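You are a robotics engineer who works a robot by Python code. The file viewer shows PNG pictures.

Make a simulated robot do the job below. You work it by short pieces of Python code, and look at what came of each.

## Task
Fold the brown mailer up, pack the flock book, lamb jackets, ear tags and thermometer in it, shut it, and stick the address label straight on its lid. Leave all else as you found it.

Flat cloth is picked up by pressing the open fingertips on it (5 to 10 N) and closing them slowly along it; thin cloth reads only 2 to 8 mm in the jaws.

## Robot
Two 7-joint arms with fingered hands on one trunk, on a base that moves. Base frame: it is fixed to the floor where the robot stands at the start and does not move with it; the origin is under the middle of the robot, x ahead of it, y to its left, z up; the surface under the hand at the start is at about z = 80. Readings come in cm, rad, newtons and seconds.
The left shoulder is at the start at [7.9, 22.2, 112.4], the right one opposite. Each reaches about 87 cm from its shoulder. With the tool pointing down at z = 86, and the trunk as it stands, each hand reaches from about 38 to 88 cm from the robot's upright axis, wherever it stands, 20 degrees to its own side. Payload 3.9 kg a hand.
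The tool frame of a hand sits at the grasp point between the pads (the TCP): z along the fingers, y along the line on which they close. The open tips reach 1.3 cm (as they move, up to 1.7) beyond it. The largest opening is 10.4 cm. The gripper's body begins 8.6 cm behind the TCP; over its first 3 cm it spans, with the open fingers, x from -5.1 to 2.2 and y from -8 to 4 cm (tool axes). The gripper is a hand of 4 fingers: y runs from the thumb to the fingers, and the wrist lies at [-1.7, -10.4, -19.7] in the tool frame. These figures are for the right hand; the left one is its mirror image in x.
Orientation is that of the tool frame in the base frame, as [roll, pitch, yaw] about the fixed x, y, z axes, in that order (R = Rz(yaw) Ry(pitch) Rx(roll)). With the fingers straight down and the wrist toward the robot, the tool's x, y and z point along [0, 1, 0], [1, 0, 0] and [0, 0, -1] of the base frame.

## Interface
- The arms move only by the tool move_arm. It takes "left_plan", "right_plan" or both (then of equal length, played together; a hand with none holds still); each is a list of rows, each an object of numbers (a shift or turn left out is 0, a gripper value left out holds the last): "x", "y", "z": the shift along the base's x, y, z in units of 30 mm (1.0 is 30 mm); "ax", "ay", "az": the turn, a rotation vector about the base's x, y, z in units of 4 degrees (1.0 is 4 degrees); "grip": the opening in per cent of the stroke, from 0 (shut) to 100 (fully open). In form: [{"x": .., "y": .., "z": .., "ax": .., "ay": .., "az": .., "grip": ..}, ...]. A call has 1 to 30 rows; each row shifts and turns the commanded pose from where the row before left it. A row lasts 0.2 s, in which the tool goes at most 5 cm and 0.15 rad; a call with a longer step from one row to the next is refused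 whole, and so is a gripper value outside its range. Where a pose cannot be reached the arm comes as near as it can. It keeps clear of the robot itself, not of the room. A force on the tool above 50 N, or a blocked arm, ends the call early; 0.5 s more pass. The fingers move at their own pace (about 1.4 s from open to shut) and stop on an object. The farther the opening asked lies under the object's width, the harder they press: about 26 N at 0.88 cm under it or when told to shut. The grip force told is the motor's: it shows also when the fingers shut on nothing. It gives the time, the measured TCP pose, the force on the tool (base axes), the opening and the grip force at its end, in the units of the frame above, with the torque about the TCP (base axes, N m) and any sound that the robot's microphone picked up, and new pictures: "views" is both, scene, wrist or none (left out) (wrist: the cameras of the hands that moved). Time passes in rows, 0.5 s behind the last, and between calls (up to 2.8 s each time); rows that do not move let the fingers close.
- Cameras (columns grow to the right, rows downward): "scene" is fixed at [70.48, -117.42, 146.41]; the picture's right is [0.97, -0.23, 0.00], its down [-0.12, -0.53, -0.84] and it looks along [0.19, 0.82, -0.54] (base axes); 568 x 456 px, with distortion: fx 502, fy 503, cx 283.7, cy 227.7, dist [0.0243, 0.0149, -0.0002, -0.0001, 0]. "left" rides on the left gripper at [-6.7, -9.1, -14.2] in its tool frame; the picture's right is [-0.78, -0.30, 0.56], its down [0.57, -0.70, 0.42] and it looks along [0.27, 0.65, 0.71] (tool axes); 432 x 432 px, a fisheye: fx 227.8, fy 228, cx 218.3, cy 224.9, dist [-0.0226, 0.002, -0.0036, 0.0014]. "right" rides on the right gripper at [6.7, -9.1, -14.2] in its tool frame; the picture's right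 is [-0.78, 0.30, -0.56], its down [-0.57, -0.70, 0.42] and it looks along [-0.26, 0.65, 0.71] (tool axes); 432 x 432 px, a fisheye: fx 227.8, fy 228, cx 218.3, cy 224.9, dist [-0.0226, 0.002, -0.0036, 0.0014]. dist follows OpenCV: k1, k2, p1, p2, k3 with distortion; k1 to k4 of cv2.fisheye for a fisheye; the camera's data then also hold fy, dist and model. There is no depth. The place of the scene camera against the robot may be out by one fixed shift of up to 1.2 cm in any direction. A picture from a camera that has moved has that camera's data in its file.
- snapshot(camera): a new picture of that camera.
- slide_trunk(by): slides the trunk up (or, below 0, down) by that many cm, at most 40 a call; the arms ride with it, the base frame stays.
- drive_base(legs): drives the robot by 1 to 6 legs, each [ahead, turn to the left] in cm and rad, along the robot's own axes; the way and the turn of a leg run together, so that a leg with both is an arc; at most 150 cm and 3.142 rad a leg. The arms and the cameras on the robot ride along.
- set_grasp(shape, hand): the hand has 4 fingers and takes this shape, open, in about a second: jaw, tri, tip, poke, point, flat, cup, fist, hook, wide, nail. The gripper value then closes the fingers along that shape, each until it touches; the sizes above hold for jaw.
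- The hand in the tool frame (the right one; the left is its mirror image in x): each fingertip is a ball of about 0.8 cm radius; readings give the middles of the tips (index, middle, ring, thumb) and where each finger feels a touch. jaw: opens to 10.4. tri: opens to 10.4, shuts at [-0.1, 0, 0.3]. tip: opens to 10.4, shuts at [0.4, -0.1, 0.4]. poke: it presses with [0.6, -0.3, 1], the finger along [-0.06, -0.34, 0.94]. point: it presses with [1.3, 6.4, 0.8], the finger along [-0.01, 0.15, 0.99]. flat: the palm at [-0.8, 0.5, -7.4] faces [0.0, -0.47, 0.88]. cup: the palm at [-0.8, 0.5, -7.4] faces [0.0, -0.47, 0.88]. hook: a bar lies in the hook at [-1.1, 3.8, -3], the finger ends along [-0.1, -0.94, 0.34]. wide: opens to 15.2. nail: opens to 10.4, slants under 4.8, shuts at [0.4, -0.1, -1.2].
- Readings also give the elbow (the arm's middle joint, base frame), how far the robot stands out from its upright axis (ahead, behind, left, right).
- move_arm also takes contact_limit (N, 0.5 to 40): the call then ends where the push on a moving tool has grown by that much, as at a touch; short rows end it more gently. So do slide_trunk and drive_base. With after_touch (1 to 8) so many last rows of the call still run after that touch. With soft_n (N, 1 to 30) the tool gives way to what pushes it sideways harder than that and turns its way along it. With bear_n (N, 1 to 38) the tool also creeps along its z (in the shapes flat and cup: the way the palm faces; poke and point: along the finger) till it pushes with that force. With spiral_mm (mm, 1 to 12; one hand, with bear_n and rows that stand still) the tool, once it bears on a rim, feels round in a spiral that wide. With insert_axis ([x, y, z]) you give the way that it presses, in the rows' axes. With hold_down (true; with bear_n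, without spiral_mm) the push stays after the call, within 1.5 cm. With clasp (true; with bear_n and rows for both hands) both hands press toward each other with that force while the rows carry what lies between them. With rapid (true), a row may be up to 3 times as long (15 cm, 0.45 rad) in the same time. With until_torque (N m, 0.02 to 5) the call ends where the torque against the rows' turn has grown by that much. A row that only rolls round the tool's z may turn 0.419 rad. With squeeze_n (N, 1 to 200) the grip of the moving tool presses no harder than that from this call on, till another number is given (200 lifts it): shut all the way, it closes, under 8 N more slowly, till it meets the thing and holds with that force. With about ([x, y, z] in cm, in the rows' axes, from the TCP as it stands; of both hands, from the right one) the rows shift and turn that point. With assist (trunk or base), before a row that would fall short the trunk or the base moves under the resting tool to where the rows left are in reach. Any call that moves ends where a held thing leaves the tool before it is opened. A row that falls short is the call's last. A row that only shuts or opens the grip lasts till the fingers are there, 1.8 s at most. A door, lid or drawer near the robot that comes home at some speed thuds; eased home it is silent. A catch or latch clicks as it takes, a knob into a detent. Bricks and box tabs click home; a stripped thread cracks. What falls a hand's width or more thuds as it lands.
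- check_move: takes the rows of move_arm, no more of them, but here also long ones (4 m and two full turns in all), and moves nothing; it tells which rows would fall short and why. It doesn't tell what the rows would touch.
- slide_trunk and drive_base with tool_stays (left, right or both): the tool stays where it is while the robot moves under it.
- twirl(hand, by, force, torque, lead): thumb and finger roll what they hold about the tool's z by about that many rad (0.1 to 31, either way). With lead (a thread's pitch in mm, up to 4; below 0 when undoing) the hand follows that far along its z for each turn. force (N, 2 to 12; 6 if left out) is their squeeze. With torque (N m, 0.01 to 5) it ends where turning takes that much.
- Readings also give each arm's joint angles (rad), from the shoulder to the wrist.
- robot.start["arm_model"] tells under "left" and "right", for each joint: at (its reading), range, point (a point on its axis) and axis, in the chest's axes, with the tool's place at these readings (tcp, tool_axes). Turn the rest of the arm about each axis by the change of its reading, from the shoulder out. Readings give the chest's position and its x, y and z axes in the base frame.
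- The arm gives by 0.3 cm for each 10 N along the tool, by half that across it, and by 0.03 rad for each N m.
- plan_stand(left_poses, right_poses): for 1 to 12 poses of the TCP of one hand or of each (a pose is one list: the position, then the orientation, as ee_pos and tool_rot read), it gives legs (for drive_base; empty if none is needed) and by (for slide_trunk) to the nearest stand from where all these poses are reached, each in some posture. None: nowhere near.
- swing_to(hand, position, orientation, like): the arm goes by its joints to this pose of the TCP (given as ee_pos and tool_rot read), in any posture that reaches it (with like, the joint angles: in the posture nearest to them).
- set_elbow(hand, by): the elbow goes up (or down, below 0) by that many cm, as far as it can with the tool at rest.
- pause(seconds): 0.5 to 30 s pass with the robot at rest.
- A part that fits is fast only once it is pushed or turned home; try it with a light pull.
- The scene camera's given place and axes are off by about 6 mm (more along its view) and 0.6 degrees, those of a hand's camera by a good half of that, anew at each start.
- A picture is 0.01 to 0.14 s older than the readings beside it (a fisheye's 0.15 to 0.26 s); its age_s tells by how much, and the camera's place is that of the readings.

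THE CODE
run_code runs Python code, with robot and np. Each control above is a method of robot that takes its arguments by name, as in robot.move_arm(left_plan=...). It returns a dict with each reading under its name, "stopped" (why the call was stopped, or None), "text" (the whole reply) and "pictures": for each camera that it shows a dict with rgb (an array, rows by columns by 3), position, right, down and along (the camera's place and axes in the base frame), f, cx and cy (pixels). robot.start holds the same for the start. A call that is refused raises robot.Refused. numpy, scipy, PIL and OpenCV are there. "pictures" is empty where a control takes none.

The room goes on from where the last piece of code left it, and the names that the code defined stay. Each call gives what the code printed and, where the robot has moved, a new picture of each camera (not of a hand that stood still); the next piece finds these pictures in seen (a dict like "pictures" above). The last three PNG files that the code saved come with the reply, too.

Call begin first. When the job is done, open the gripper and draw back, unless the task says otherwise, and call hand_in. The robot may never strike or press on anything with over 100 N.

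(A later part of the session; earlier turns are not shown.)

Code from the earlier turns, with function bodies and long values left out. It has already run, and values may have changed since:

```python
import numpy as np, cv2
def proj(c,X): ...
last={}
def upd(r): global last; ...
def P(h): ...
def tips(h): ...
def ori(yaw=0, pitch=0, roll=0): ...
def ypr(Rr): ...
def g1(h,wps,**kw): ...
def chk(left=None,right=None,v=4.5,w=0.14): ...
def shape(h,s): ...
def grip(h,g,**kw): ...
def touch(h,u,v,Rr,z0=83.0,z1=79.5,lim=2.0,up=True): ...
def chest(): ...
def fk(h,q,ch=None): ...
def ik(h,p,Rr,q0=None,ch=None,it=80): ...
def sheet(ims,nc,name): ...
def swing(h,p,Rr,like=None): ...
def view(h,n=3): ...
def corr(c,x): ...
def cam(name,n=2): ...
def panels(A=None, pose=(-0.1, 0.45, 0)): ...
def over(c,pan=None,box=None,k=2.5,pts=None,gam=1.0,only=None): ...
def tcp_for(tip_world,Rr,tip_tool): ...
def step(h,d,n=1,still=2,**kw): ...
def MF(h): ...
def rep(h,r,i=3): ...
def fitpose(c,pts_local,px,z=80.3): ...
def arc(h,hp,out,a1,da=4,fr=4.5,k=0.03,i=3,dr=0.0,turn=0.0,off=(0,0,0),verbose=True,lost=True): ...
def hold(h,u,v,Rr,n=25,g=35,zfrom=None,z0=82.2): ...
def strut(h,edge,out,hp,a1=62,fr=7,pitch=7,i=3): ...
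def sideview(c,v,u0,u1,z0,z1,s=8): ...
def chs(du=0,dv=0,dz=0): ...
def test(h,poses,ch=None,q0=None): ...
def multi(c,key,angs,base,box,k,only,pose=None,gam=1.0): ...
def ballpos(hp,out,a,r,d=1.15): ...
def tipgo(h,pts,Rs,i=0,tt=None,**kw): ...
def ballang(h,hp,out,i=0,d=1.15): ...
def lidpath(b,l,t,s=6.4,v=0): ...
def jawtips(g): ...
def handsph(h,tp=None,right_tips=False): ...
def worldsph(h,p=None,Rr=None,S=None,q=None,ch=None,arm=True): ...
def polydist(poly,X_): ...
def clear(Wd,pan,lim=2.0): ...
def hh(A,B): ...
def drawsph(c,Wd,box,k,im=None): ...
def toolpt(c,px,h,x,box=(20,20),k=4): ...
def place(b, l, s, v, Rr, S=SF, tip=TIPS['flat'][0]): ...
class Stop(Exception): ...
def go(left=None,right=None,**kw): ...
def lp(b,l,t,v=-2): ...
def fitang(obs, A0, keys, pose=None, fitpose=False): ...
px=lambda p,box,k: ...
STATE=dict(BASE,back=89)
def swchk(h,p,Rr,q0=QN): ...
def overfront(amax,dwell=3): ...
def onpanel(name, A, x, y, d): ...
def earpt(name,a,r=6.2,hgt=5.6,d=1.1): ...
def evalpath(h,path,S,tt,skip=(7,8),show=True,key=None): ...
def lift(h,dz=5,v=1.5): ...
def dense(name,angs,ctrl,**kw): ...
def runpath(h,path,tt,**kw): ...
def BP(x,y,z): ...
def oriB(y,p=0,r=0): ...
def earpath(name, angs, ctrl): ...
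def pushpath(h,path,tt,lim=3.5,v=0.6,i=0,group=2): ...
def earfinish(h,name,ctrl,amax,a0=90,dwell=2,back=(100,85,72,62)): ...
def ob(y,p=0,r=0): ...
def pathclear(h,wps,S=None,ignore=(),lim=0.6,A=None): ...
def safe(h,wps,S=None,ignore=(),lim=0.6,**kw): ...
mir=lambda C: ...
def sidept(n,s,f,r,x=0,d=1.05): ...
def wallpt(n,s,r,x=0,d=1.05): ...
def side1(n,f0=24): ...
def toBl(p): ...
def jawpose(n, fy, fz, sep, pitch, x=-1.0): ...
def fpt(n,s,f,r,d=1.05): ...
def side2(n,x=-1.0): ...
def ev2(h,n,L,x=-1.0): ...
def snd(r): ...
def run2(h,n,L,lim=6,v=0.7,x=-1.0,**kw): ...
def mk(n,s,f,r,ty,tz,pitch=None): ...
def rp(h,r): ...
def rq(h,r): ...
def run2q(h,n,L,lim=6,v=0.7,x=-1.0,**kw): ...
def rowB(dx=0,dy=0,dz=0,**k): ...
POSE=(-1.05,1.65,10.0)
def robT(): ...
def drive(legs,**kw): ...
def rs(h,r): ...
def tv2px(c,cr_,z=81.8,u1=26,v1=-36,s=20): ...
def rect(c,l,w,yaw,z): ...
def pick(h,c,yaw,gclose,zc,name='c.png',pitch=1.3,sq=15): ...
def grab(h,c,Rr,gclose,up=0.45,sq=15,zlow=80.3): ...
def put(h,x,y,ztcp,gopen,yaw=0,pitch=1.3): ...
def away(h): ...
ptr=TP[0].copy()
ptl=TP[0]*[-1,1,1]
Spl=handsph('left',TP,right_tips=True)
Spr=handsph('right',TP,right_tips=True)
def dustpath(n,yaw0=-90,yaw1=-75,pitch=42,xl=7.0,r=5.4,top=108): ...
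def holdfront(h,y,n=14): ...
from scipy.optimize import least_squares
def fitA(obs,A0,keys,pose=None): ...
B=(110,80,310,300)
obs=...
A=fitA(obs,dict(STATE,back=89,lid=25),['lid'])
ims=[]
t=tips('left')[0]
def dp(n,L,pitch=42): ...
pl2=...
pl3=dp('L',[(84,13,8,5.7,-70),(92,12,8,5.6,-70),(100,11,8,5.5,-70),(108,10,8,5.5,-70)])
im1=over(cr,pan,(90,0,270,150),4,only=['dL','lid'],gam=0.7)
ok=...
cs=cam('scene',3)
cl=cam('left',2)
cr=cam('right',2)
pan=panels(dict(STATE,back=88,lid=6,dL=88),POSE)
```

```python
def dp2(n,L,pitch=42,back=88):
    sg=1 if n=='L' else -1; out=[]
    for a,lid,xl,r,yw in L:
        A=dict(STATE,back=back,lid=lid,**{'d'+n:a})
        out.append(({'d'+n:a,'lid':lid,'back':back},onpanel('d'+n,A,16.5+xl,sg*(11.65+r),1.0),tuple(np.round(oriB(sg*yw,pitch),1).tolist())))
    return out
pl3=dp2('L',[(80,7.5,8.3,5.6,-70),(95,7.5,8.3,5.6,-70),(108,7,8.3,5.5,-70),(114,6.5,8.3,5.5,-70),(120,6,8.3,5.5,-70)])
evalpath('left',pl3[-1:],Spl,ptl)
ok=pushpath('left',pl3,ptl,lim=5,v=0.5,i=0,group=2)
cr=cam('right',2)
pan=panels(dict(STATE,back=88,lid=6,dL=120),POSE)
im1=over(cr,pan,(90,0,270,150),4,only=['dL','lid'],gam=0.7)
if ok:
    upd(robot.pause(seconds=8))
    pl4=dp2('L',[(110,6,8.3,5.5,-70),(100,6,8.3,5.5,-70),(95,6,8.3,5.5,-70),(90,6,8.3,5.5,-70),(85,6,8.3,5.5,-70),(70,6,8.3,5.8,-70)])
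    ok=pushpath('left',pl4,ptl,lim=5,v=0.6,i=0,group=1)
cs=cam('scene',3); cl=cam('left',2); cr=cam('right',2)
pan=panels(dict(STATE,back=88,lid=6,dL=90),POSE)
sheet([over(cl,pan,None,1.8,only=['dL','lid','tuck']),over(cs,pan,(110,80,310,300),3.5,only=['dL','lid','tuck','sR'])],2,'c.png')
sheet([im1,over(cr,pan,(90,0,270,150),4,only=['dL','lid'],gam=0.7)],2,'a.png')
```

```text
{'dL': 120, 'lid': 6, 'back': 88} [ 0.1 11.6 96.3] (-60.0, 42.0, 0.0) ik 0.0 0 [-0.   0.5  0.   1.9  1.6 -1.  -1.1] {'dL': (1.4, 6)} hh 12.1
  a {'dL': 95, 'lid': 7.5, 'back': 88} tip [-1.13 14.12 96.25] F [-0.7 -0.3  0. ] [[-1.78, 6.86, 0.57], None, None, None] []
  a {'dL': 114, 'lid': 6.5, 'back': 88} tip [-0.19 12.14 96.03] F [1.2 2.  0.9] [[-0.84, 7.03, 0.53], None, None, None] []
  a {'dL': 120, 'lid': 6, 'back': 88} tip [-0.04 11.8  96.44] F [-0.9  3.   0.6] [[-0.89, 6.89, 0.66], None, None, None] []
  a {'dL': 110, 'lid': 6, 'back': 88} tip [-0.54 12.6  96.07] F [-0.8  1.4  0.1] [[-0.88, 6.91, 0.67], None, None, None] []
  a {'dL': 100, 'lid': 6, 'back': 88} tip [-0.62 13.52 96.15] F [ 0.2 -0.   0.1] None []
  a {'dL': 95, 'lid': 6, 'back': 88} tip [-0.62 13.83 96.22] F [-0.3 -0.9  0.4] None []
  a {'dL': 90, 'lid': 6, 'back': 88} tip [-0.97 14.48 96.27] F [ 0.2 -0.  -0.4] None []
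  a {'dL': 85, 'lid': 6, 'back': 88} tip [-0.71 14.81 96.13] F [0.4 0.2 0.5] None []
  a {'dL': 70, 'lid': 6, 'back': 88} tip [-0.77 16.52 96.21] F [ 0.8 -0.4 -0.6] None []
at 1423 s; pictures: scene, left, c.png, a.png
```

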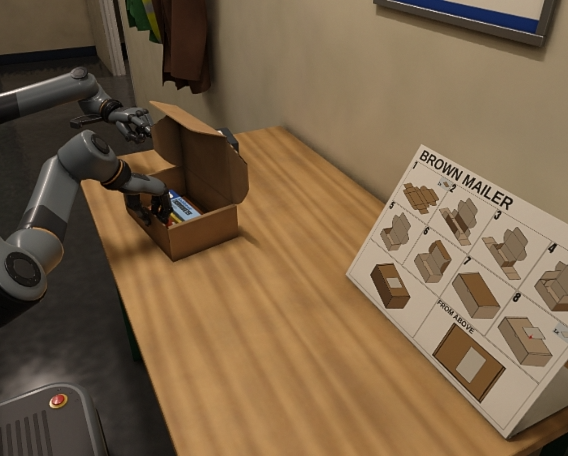

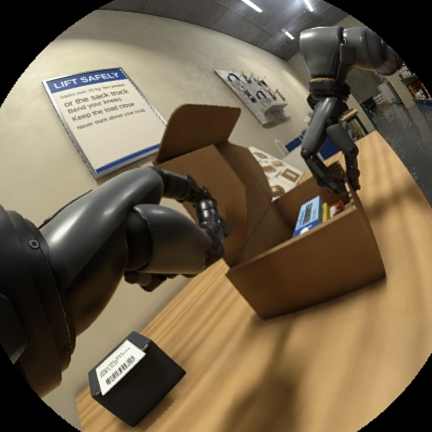

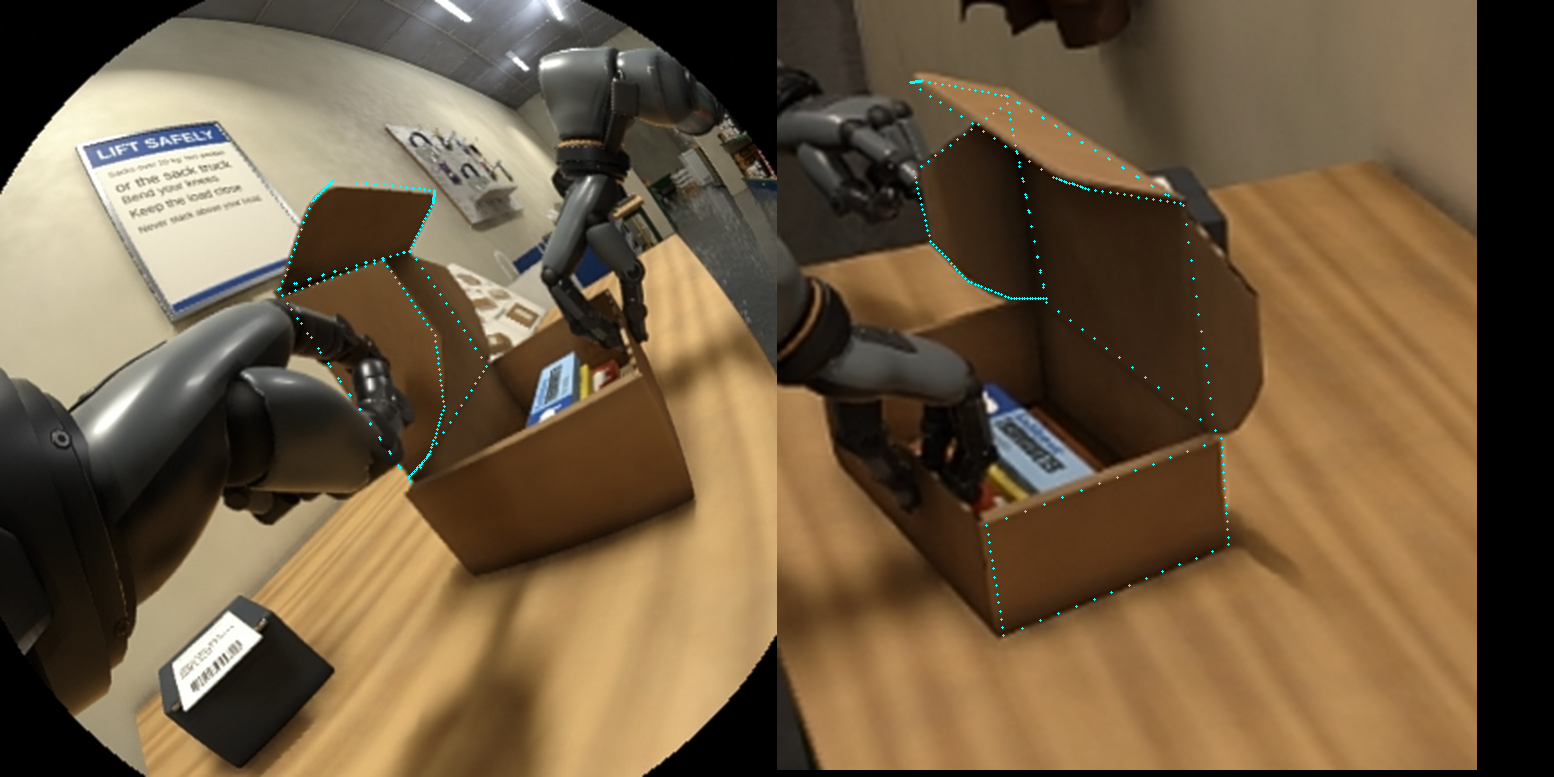

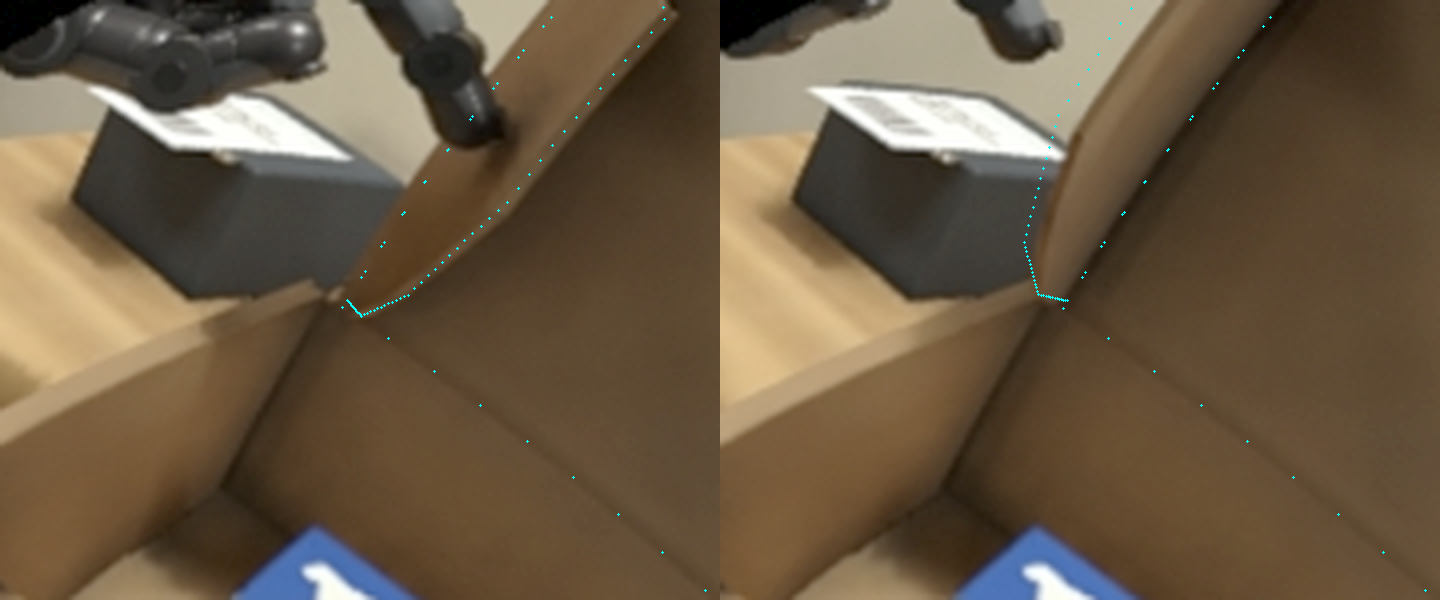

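```python
STATE.update(back=88,lid=4,dL=98,tuck=64)
safe('left',[(P('left')+BP(-3,10,1)-BP(0,0,0),None),(BP(-8,28,97),ob(-30,15)),(BP(-9,26,96),ob(0,0))],v=2.5)
shape('left','jaw')
def letgo(h):
    r=upd(robot.move_arm(**{h+'_plan':[{}]*6},bear_n=1.5)); rq(h,r)
    r=upd(robot.move_arm(**{h+'_plan':[{'grip':28.}]+[{}]})); rq(h,r)
    lift(h,6.5,v=1.0)
letgo('right')
safe('right',[(BP(-8,-26,95),ob(0,0)),(BP(-4,-32,94),ob(60,30))],v=2.5)
grip('left',30)
safe('left',[(BP(-9,3,93),ob(0,0))],v=2.5)
holdfront('left',3.5)
shape('right','point')
ptr=np.array(last['right_fingertips'][0]); print(ptr)
pr=dp2('R',[(0,4,7.3,5.6,-85),(8,8,7.4,5.7,-83),(18,12,7.6,5.8,-80),(28,15,7.8,5.9,-78),(38,16,8,5.9,-75),(47,16,8,5.9,-73),(56,16,8,5.9,-72),(65,15,8,5.9,-70),(75,14,8,5.9,-70)],back=89)
evalpath('right',pr,Spr,ptr);
```

```text
Traceback (most recent call last):
  File "code163", line 2, in <module>
    safe('left',[(P('left')+BP(-3,10,1)-BP(0,0,0),None),(BP(-8,28,97),ob(-30,15)),(BP(-9,26,96),ob(0,0))],v=2.5)
    ~~~~^^^^^^^^^^^^^^^^^^^^^^^^^^^^^^^^^^^^^^^^^^^^^^^^^^^^^^^^^^^^^^^^^^^^^^^^^^^^^^^^^^^^^^^^^^^^^^^^^^^^^^^^
  File "code81", line 15, in safe
    if not ok: raise Stop('clearance %s hh %s ik %s'%(worst,mh,me))
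               ^^^^^^^^^^^^^^^^^^^^^^^^^^^^^^^^^^^^^^^^^^^^^^^^^^^^
Stop: clearance {} hh 14.4 ik 5.3
at 1423 s; pictures: none, as the robot has not moved
```

```python
wl=[(P('left')+BP(-1,10,0)-BP(0,0,0),None),(BP(-2,28,95),ob(-30,15)),(BP(-3,26,94),ob(-10,0))]
print(pathclear('left',wl))
for p in [BP(-3,26,94),BP(-6,16,93),BP(-8.25,3.5,92.5),BP(-8.25,3.5,86)]:
    for yw in (0,-15):
        q,e1,e2=ik('left',p,ob(yw,0)); print(p,yw,q.round(2),round(e1,1))
print(last['right_joint angles'])
```

```text
(np.True_, {}, 15.3, np.float64(0.0))
[-8.52 26.73 94.  ] 0 [-0.11  0.6  -0.28  2.36  0.15 -1.5   0.69] 0.0
[-8.52 26.73 94.  ] -15 [-0.13  0.93 -0.27  2.38  0.47 -1.25  0.65] 0.0
[-9.74 16.37 93.  ] 0 [-0.11  0.16 -0.51  2.29 -0.29 -1.59  0.58] 0.0
[-9.74 16.37 93.  ] -15 [-0.07  0.42 -0.5   2.36  0.03 -1.51  0.53] 0.0
[-9.78  3.66 92.5 ] 0 [ 0.03  0.02 -0.8   2.07 -0.49 -1.66  0.81] 0.0
[-9.78  3.66 92.5 ] -15 [ 0.07  0.16 -0.79  2.16 -0.25 -1.59  0.66] 0.0
[-9.78  3.66 86.  ] 0 [-0.01  0.13 -0.84  1.97 -0.45 -1.5   0.95] 0.0
[-9.78  3.66 86.  ] -15 [ 0.02  0.25 -0.84  2.05 -0.26 -1.4   0.76] 0.0
[0.33, 0.663, -1.065, 2.121, 0.005, -1.344, 1.148]
at 1423 s; pictures: none, as the robot has not moved
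```

```python
safe('left',wl,v=2.5)
shape('left','jaw')
def letgo(h):
    r=upd(robot.move_arm(**{h+'_plan':[{}]*6},bear_n=1.5)); rq(h,r)
    r=upd(robot.move_arm(**{h+'_plan':[{'grip':28.}]+[{}]})); rq(h,r)
    lift(h,6.5,v=1.0)
letgo('right')
safe('right',[(BP(-7,-26,95),ob(0,0)),(BP(-2,-32,94),ob(60,30))],v=2.5)
grip('left',30)
safe('left',[(BP(-6,16,93),ob(-5,0)),(BP(-8.25,3.5,92.5),ob(0,0))],v=2.5)
holdfront('left',3.5)
shape('right','point')
ptr=np.array(last['right_fingertips'][0]); print(ptr)
pr=dp2('R',[(0,4,7.3,5.6,-85),(8,8,7.4,5.7,-83),(18,12,7.6,5.8,-80),(28,15,7.8,5.9,-78),(38,16,8,5.9,-75),(47,16,8,5.9,-73),(56,16,8,5.9,-72),(65,15,8,5.9,-70),(75,14,8,5.9,-70)],back=89)
evalpath('right',pr,Spr,ptr);
```

```text
t 1428.8 tcp [-8.14 -3.03 85.79] idx [-7.7 -2.3 85.4] th [-8.9 -3.  85.6] F [2.  0.6 1.9] open 0.0 gf 26.7 [[0.79, -0.01, 0.32], [-1.1, -0.02, 0.33], [-3.04, 0.03, 0.01], [0.08, -0.29, 0.27]] []
t 1430.4 tcp [-8.28 -3.19 85.7 ] idx [-6.1 -2.3 85.3] th [-10.6  -3.1  85.4] F [-0.1  0.4 -0.1] open 2.96 gf 0.0 None []
t 1445.6 tcp [-8.35  3.62 86.02] idx [-6.1  2.7 85.6] th [-10.8   3.6  85.8] F [-0.3  0.1  0.3] open 3.22 gf 0.0 None []
t 1447.8 tcp [-8.35  3.6  86.  ] idx [-7.8  2.9 85.7] th [-9.2  3.6 85.8] F [ 1.6 -0.   0.4] open 0.0 gf 26.1 [[-0.69, -0.04, 0.29], [1.1, 0.04, 0.4], [3.01, 0.08, -0.01], [0.06, -0.27, 0.2]] []
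t 1449.6 tcp [-8.36  3.56 85.81] idx [-7.8  2.8 85.5] th [-9.2  3.5 85.6] F [-0.2  1.2 14.9] open 0.0 gf 26.1 [[-0.7, 0.01, 0.28], [1.08, 0.05, 0.28], [2.97, 0.0, 0.1], [-0.01, -0.32, 0.23]] []
[1.29 6.47 0.02]
{'dR': 0, 'lid': 4, 'back': 89} [ 10.7 -13.8  95.7] (95.0, 42.0, 0.0) ik 4.1 2 [ 1.   0.5  0.2  0.3  1.6 -1.8 -1.8] {'dR': (-0.2, 6)} hh 21.1
{'dR': 8, 'lid': 8, 'back': 89} [  9.4 -14.2  95.7] (93.0, 42.0, 0.0) ik 2.5 1 [ 1.   0.5  0.2  0.3  1.6 -1.8 -1.8] {'dR': (0.1, 6)} hh 21.1
{'dR': 18, 'lid': 12, 'back': 89} [  7.9 -14.5  95.7] (90.0, 42.0, 0.0) ik 0.1 0 [ 1.   0.5  0.2  0.3  1.6 -1.8 -1.8] {'dR': (0.4, 6)} hh 20.8
{'dR': 28, 'lid': 15, 'back': 89} [  6.5 -14.5  95.5] (88.0, 42.0, 0.0) ik 124.4 177 [ 2.9  1.   0.2  0.1  1.3 -0.1 -3. ] {'dR': (0.7, 6)} hh 20.2
{'dR': 38, 'lid': 16, 'back': 89} [  5.3 -14.3  95.4] (85.0, 42.0, 0.0) ik 10.0 126 [ 0.9  0.5 -0.8  0.2 -0.5  1.6 -3. ] {'dR': (0.9, 6)} hh 19.2
{'dR': 47, 'lid': 16, 'back': 89} [  4.5 -13.9  95.2] (83.0, 42.0, 0.0) ik 17.7 137 [ 1.2  0.6 -2.5  0.6  1.4  2.  -3. ] {'dR': (1.1, 6)} hh 18.6
{'dR': 56, 'lid': 16, 'back': 89} [  3.7 -13.4  95. ] (82.0, 42.0, 0.0) ik 19.5 135 [ 1.3  0.6 -2.5  0.6  1.4  2.  -3. ] {'dR': (1.2, 6)} hh 17.7
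{'dR': 65, 'lid': 15, 'back': 89} [  3.2 -12.7  95. ] (80.0, 42.0, 0.0) ik 25.1 139 [ 1.2  0.5 -2.5  0.3  1.4  2.  -3. ] {'dR': (1.3, 6)} hh 16.9
{'dR': 75, 'lid': 14, 'back': 89} [  2.7 -11.9  95. ] (80.0, 42.0, 0.0) ik 22.0 139 [ 1.2  0.5 -2.5  0.3  1.3  2.  -3. ] {'dR': (1.4, 6)} hh 15.9
at 1451 s; pictures: scene, right, left
```

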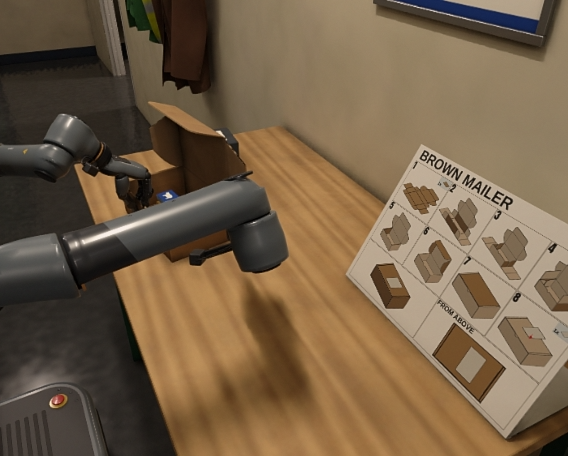

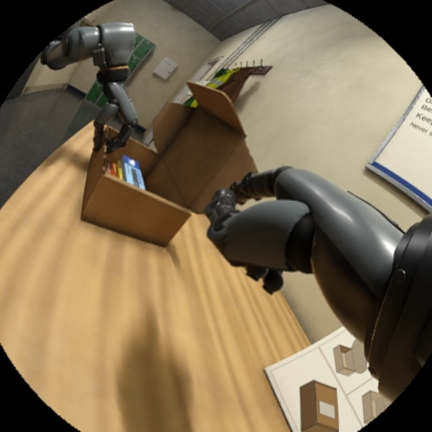

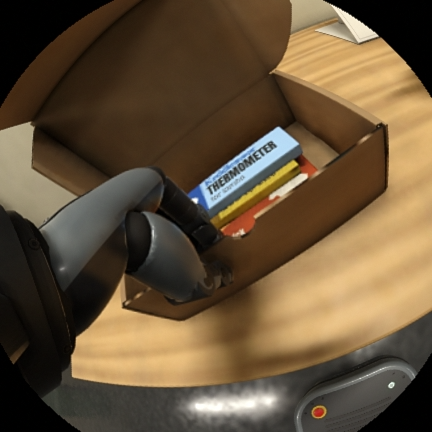

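```python
pr=dp2('R',[(0,4,8.5,6.6,-68),(8,8,8.4,6.5,-68),(18,12,8.3,6.4,-68),(28,15,8.2,6.2,-68),(38,16,8,6.0,-68),(47,16,8,5.9,-68),(56,16,8,5.9,-68),(65,15,8,5.9,-68),(75,14,8,5.9,-68)],back=89,pitch=38)
evalpath('right',pr,Spr,ptr);
Rr=ori(*pr[0][2])
wps=[(tcp_for(BP(8,-26,97),Rr,ptr),Rr),(tcp_for(BP(11.3,-24,97),Rr,ptr),Rr),(tcp_for(BP(11.0,-18.4,97),Rr,ptr),Rr)]
print(pathclear('right',wps)); print(chk(right=wps)[:300]); print(toBl(pr[0][1]))
```

```text
{'dR': 0, 'lid': 4, 'back': 89} [ 10.8 -14.8  96.9] (78.0, 38.0, 0.0) ik 0.0 0 [ 0.6  0.6 -0.   1.   1.8 -1.5 -1.4] {'dR': (-0.3, 6)} hh 23.3
{'dR': 8, 'lid': 8, 'back': 89} [  9.4 -15.   96.7] (78.0, 38.0, 0.0) ik 0.0 0 [ 0.6  0.6 -0.   1.1  1.8 -1.5 -1.4] {'dR': (-0.2, 6)} hh 22.4
{'dR': 18, 'lid': 12, 'back': 89} [  7.7 -15.1  96.3] (78.0, 38.0, 0.0) ik 0.0 0 [ 0.5  0.6  0.   1.2  1.8 -1.4 -1.4] {'dR': (0.1, 6)} hh 21.4
{'dR': 28, 'lid': 15, 'back': 89} [  6.3 -14.8  95.8] (78.0, 38.0, 0.0) ik 0.0 0 [ 0.4  0.6  0.   1.2  1.8 -1.4 -1.4] {'dR': (0.4, 6)} hh 20.4
{'dR': 38, 'lid': 16, 'back': 89} [  5.3 -14.4  95.3] (78.0, 38.0, 0.0) ik 0.0 0 [ 0.4  0.6  0.   1.3  1.8 -1.4 -1.4] {'dR': (0.7, 6)} hh 19.4
{'dR': 47, 'lid': 16, 'back': 89} [  4.5 -13.9  95.2] (78.0, 38.0, 0.0) ik 0.0 0 [ 0.4  0.6  0.   1.3  1.8 -1.4 -1.4] {'dR': (0.9, 6)} hh 18.6
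{'dR': 56, 'lid': 16, 'back': 89} [  3.7 -13.4  95. ] (78.0, 38.0, 0.0) ik 0.0 0 [ 0.3  0.6  0.   1.4  1.8 -1.4 -1.3] {'dR': (1.1, 6)} hh 17.7
{'dR': 65, 'lid': 15, 'back': 89} [  3.2 -12.7  95. ] (78.0, 38.0, 0.0) ik 0.0 0 [ 0.3  0.6 -0.   1.4  1.8 -1.4 -1.3] {'dR': (1.2, 6)} hh 16.9
{'dR': 75, 'lid': 14, 'back': 89} [  2.7 -11.9  95. ] (78.0, 38.0, 0.0) ik 0.0 0 [ 0.3  0.6 -0.   1.5  1.8 -1.4 -1.3] {'dR': (1.3, 6)} hh 15.9
(np.False_, {'dR': (1.3, 6, 9)}, 23.3, np.float64(6.0))
right hand would fall short: row 2 (row 2: the arm is stretched; short by 3.0 cm and 0.0 rad; another posture of the arm reaches the last pose; with assist the robot looks for a place from which the rows are in reach)
right fingertips at the last pose, as now bent (base frame): [[87.5, -25.5, 97.0],
[  8.85 -18.25  96.93]
at 1451 s; pictures: scene
```

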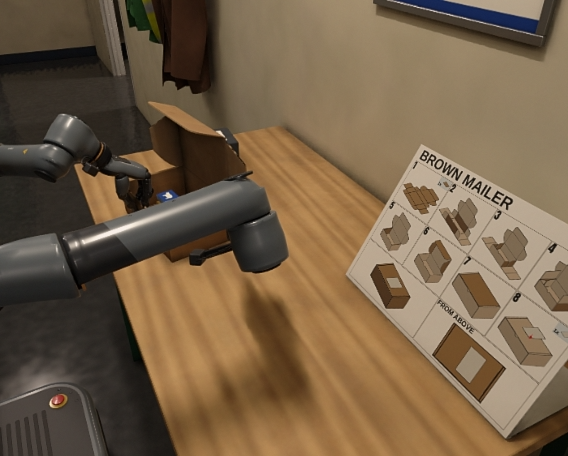

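```python
R1=ob(55,32); R2_=ob(60,35)
wps=[(tcp_for(BP(6,-23,97),R1,ptr),R1),(tcp_for(BP(10.6,-22,97),R1,ptr),R1),(tcp_for(BP(10.5,-19.8,97),R2_,ptr),R2_),(tcp_for(BP(10.3,-18.4,97),Rr,ptr),Rr)]
print(pathclear('right',wps)); t=chk(right=wps); print(t[:200])
if t.startswith('every'):
    safe('right',wps,v=1.5,lim=0.3)
    ok=pushpath('right',pr,ptr,lim=5,v=0.6,i=0,group=2)
cs=cam('scene',3); cl=cam('left',2); cr=cam('right',2)
pan=panels(dict(STATE,back=89.5,lid=14,dR=75),POSE)
sheet([over(cl,pan,None,1.8,only=['dR','lid']),over(cr,pan,None,1.8,only=['dR','lid','tuck','sR'])],2,'c.png')
```

```text
(np.True_, {'dR': (0.6, 6, 10)}, 22.3, np.float64(0.0))
every row is in reach
right fingertips at the last pose, as now bent (base frame): [[86.9, -25.8, 97.0], [89.5, -34.6, 96.8], [91.4, -35.1, 97.0], [86.3, -29.9, 97.2]]
  a {'dR': 8, 'lid': 8, 'back': 89} tip [  9.32 -15.29  96.72] F [ 1.3  0.5 -1.3] [[2.14, 6.03, -1.73], None, None, None] []
  a {'dR': 28, 'lid': 15, 'back': 89} tip [  6.43 -14.96  95.94] F [ 1.7 -1.   0.5] [[1.93, 6.3, 0.12], None, None, None] []
  a {'dR': 47, 'lid': 16, 'back': 89} tip [  4.44 -14.19  95.29] F [ 4.  -1.5  0.5] [[1.76, 6.8, 0.64], None, None, None] ['heard: click, click']
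  a {'dR': 65, 'lid': 15, 'back': 89} tip [  3.21 -13.12  94.76] F [ 3.9 -2.9  1.3] [[1.71, 7.02, 0.52], None, None, None] []
  a {'dR': 75, 'lid': 14, 'back': 89} tip [  2.35 -11.8   95.04] F [ 0.5 -1.2  1.6] [[1.74, 6.88, 0.64], None, None, None] []
at 1462 s; pictures: scene, right, c.png
```

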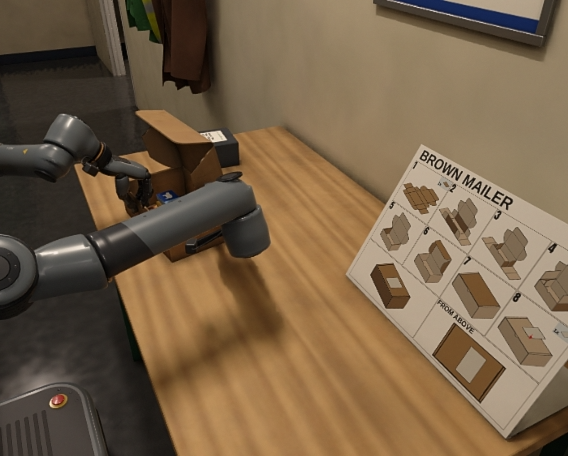

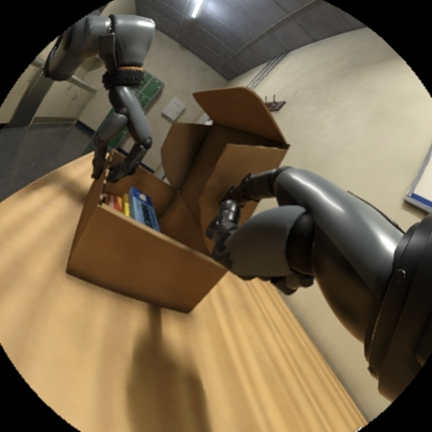

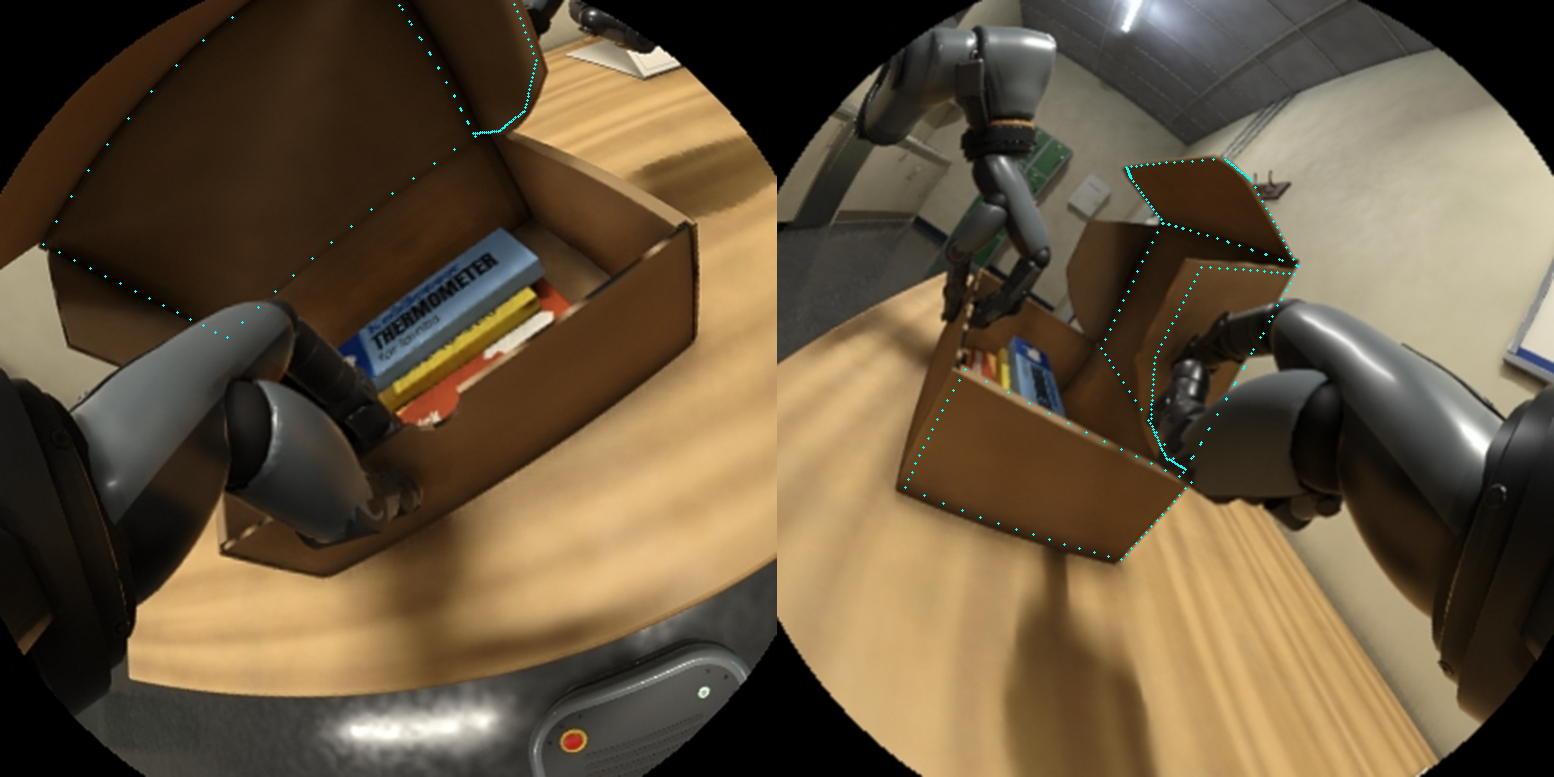

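```python
pr3=dp2('R',[(84,12,8,5.7,-68),(92,10,8.1,5.6,-68),(100,9,8.2,5.5,-68),(108,7.5,8.3,5.5,-68),(114,6.5,8.3,5.5,-68)],pitch=38)
ok=pushpath('right',pr3,ptr,lim=5,v=0.5,i=0,group=2)
cl=cam('left',3); cr=cam('right',2)
ims=[over(cl,panels(dict(STATE,back=88,lid=5,dR=d),POSE),(190,0,320,130),3.9,only=['dR'],gam=0.7) for d in (110,116,122)]
sheet(ims,3,'a.png')
over(cl,None,(240,60,400,200),6,gam=0.55).save('b.png')
```

```text
a {'dR': 92, 'lid': 10, 'back': 88} tip [  2.87 -10.43  95.27] F [ 0.8 -1.2 -0.9] [[1.82, 6.81, 0.53], None, None, None] []
  a {'dR': 108, 'lid': 7.5, 'back': 88} tip [ 3.05 -8.59 96.04] F [ 0.4 -1.9 -0.3] [[0.86, 6.91, 0.61], None, None, None] []
  a {'dR': 114, 'lid': 6.5, 'back': 88} tip [ 3.22 -8.18 96.03] F [-0.6 -2.3 -0.1] [[0.89, 7.03, 0.56], None, None, None] []
at 1465 s; pictures: scene, right, a.png, b.png
```

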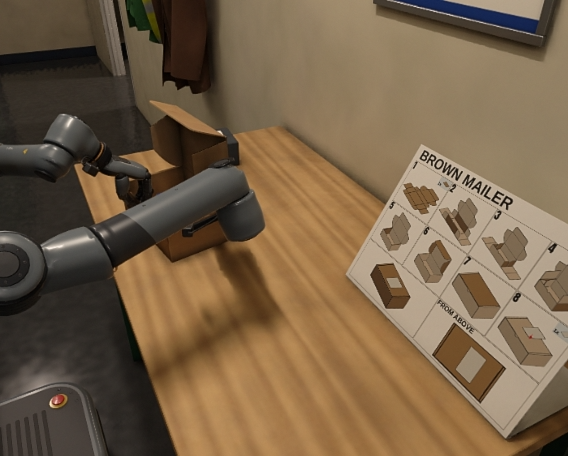

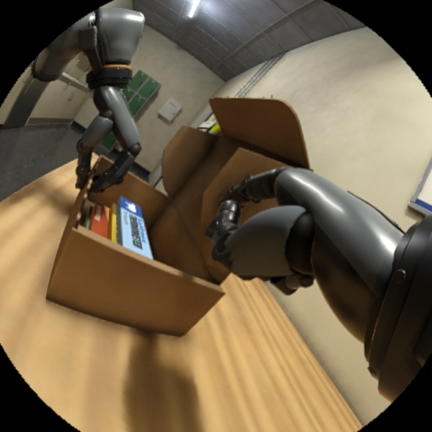

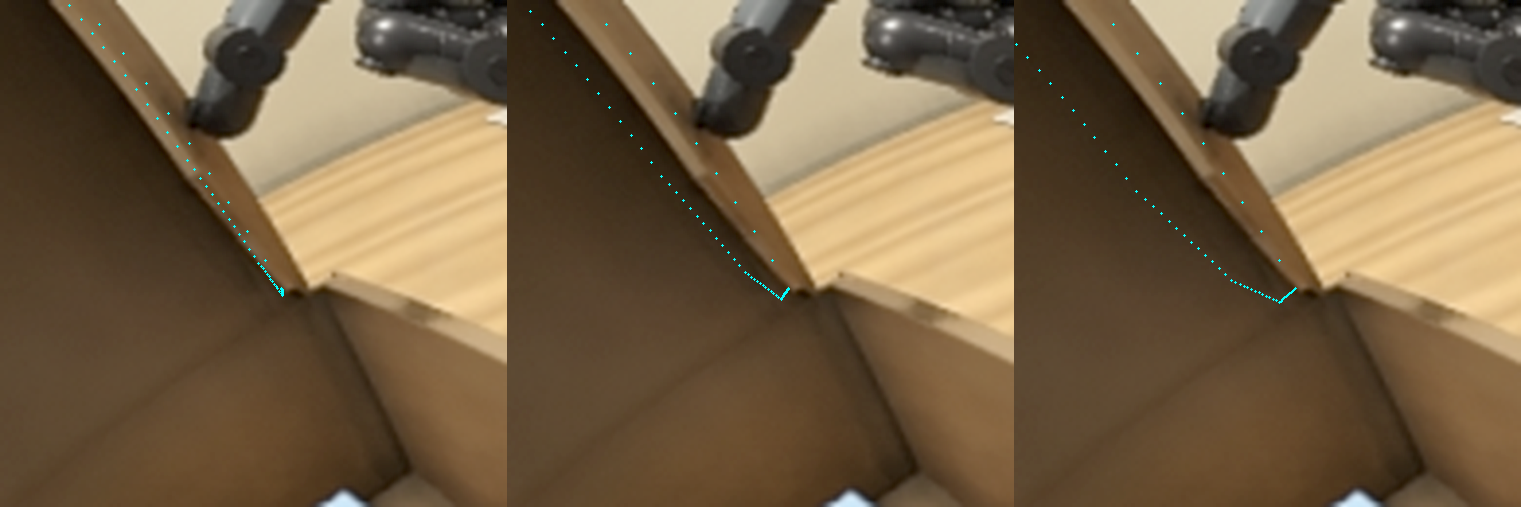

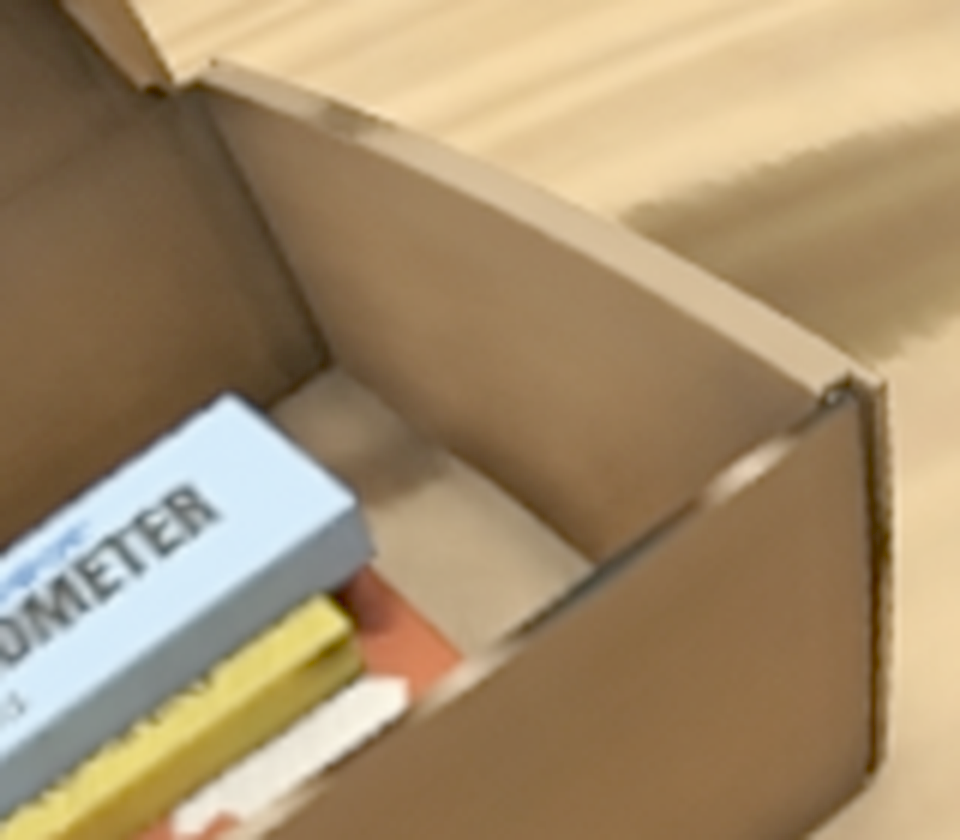

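```python
ok=pushpath('right',dp2('R',[(119,6,8.3,5.5,-68)],pitch=38),ptr,lim=5,v=0.5,i=0,group=1)
upd(robot.pause(seconds=8))
pr4=dp2('R',[(110,5,8.3,5.5,-68),(100,5,8.3,5.5,-68),(95,5,8.3,5.5,-68),(90,5,8.3,5.5,-68),(85,5,8.3,5.5,-68),(65,5,8.3,6.2,-68)],pitch=38)
ok=pushpath('right',pr4,ptr,lim=5,v=0.6,i=0,group=1)
cl=cam('left',3); cr=cam('right',2)
ims=[over(cl,panels(dict(STATE,back=88,lid=5,dR=d),POSE),(200,0,330,130),3.9,only=['dR'],gam=0.7) for d in (85,92,99)]
sheet(ims,3,'a.png')
over(cr,panels(dict(STATE,back=88,lid=5,dR=92),POSE),None,2,only=['dR','dL','tuck','lid'],gam=0.7).save('b.png')
```

```text
a {'dR': 119, 'lid': 6, 'back': 88} tip [ 3.32 -7.74 96.18] F [-1.1 -2.8  0. ] [[0.94, 7.02, 0.6], None, None, None] []
  a {'dR': 110, 'lid': 5, 'back': 88} tip [ 3.55 -8.6  96.19] F [ 0.1 -0.6  0.6] [[0.89, 6.91, 0.67], None, None, None] []
  a {'dR': 100, 'lid': 5, 'back': 88} tip [ 3.16 -9.64 96.08] F [ 0.9  0.1 -0.4] [[1.84, 6.79, 0.52], None, None, None] []
  a {'dR': 95, 'lid': 5, 'back': 88} tip [ 3.66 -9.61 96.35] F [ 0.3 -1.1 -1.1] None []
  a {'dR': 90, 'lid': 5, 'back': 88} tip [  3.97 -10.36  96.35] F [ 0.4 -0.1  0.1] None []
  a {'dR': 85, 'lid': 5, 'back': 88} tip [  3.82 -10.61  96.26] F [0.5 0.3 0.7] None []
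  a {'dR': 65, 'lid': 5, 'back': 88} tip [  4.41 -12.89  96.38] F [-0.9  0.5 -0.5] None []
at 1480 s; pictures: scene, right, a.png, b.png
```

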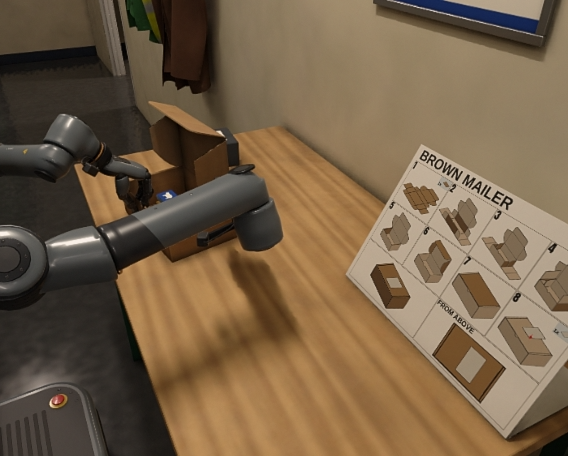

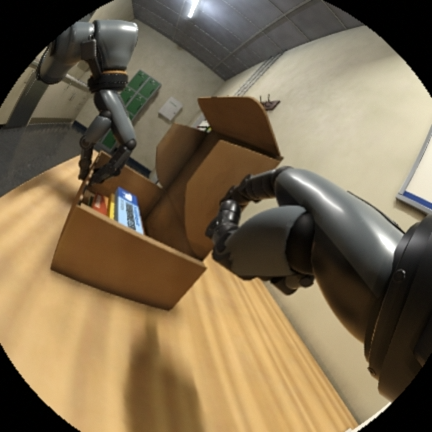

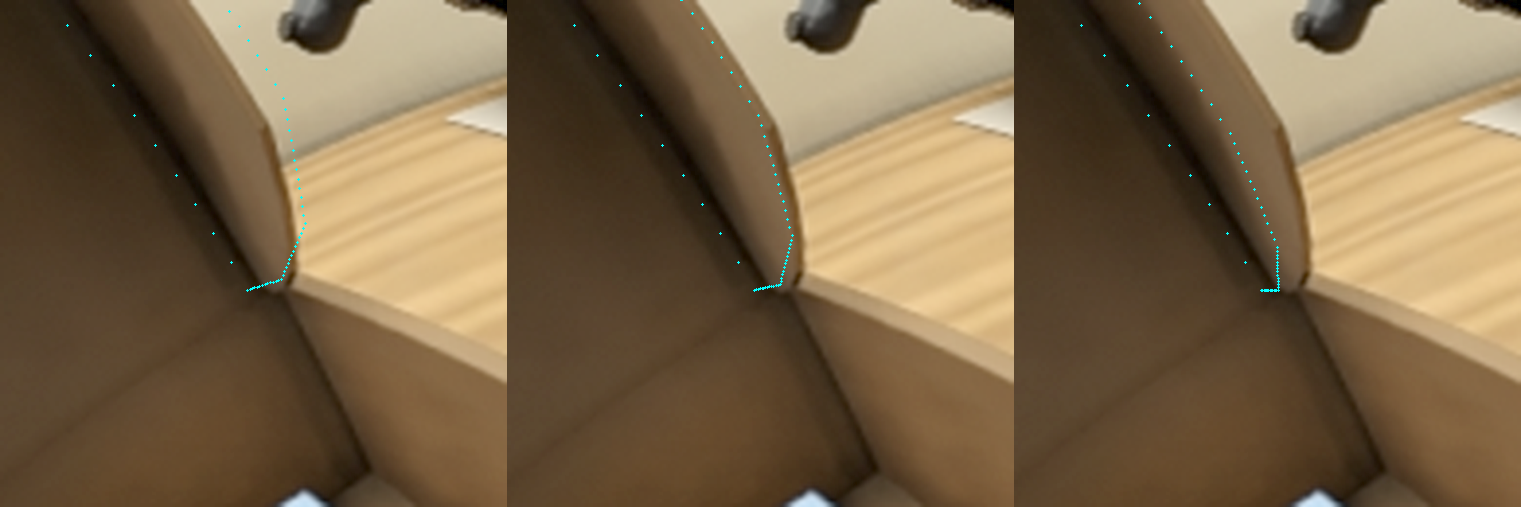

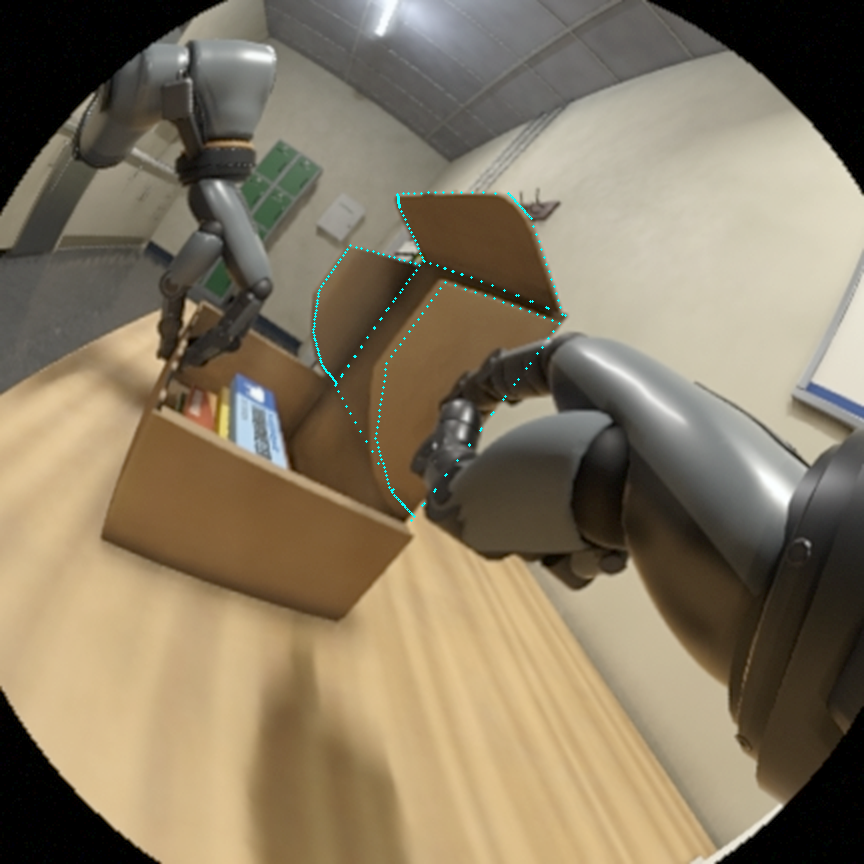

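```python
STATE.update(back=88,lid=4.5,dR=94,dL=97)
h='right'
safe(h,[(P(h)+BP(-3,-7,1)-BP(0,0,0),None),(BP(-5.5,-22,95),ob(85,5))],v=2.0)
shape(h,'jaw'); grip(h,20); ft=np.array(last['right_fingertips']); print(ft)
def strip_pose(h,x=-5.3,yf=12.2,z=91):
    sg=1 if h=='left' else -1
    Rr=ob(-sg*90,0); ft=np.array(last[h+'_fingertips']); t=ft[:2].mean(0); t[0]=0
    return np.array(BP(x,sg*yf,z))-Rr@t,Rr
p,Rr=strip_pose(h,z=92); print(pathclear(h,[(p,Rr),(p-[0,0,2.4],Rr)]))
safe(h,[(p,Rr)],v=1.5)
cl=cam('left',3)
over(cl,panels(STATE,POSE),(240,20,432,212),4.5,only=['rR'],pts=[[t[0],t[1],88.7] for t in tips(h)],gam=0.7).save('a.png')
```

```text
[[ 0.83  1.77  0.4 ]
 [-1.06  1.84  0.42]
 [-3.11  1.89 -0.03]
 [-0.01 -1.83  0.35]]
(False, {'dR': (0.8, 51, 4), 'sR': (0.3, 8, 6), 'rR': (0.1, 17, 6), 'front': (1.4, 8, 6), 'efR': (0.3, 8, 6)}, 10.2, np.float64(0.0))
at 1487 s; pictures: scene, right, a.png
```

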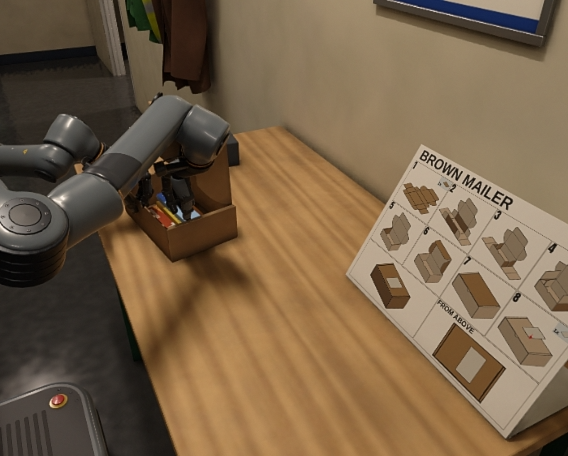

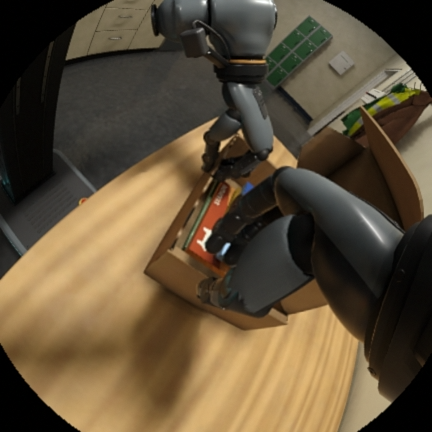

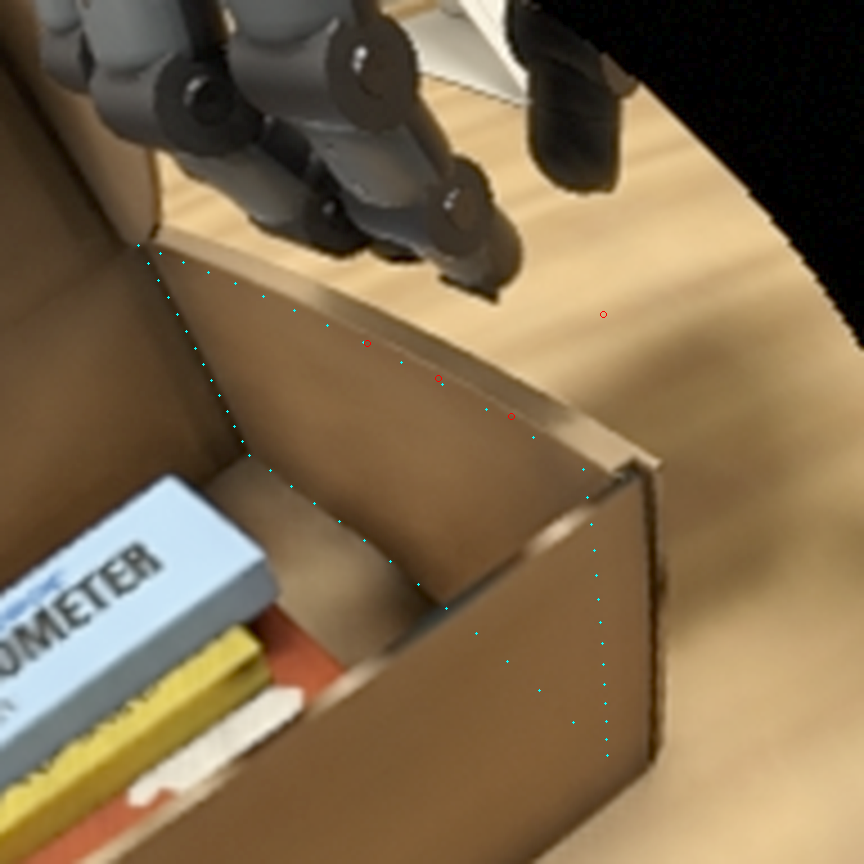

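```python
p,Rr=strip_pose(h,yf=12.45,z=90.3)
r=g1(h,[(p,Rr)],v=0.6,quiet=True,contact_limit=3); rq(h,r)
r=g1(h,[(p-[0,0,1.4],Rr)],v=0.15,quiet=True,contact_limit=3); rq(h,r)
for n in (8,15,24):
    r=upd(robot.move_arm(right_plan=[{}]*9,bear_n=n)); rq(h,r)
cl=cam('left',3)
over(cl,None,(240,20,432,212),4.5,gam=0.7).save('a.png')
```

```text
t 1487.9 tcp [ -5.28 -14.36  90.43] idx [ -6.1 -12.6  90. ] th [ -5.2 -16.3  90.1] F [-0.1  0.   1.3] open 2.07 gf 0.0 None []
t 1490.0 tcp [ -5.2  -14.14  89.96] idx [ -6.  -12.4  89.6] th [ -5.2 -16.1  89.7] F [0.3 0.9 2.3] open 2.09 gf 0.0 [None, [-1.09, 1.56, 1.26], None, None] ["stopped in row 8 (right hand): the force on the tool changed by as much as was asked; the commanded pose now lies on the row's line, as far along as the tool got"]
t 1492.1 tcp [ -5.25 -14.07  89.81] idx [ -6.1 -12.3  89.4] th [ -5.2 -16.   89.5] F [-0.3  0.3  8.1] open 2.04 gf 0.0 [None, [-0.94, 1.41, 1.21], None, None] []
t 1494.3 tcp [ -5.24 -14.05  89.8 ] idx [ -6.1 -12.3  89.4] th [ -5.2 -16.   89.5] F [-1.1 -0.8 15.7] open 2.04 gf 0.1 [None, [-0.93, 1.43, 1.22], None, None] []
t 1496.4 tcp [ -5.31 -13.94  89.76] idx [ -6.1 -12.2  89.4] th [ -5.3 -15.9  89.4] F [-3.6 -1.2 24.5] open 2.14 gf 0.0 [None, [-0.93, 1.38, 1.2], None, None] []
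at 1496 s; pictures: scene, right, a.png
```

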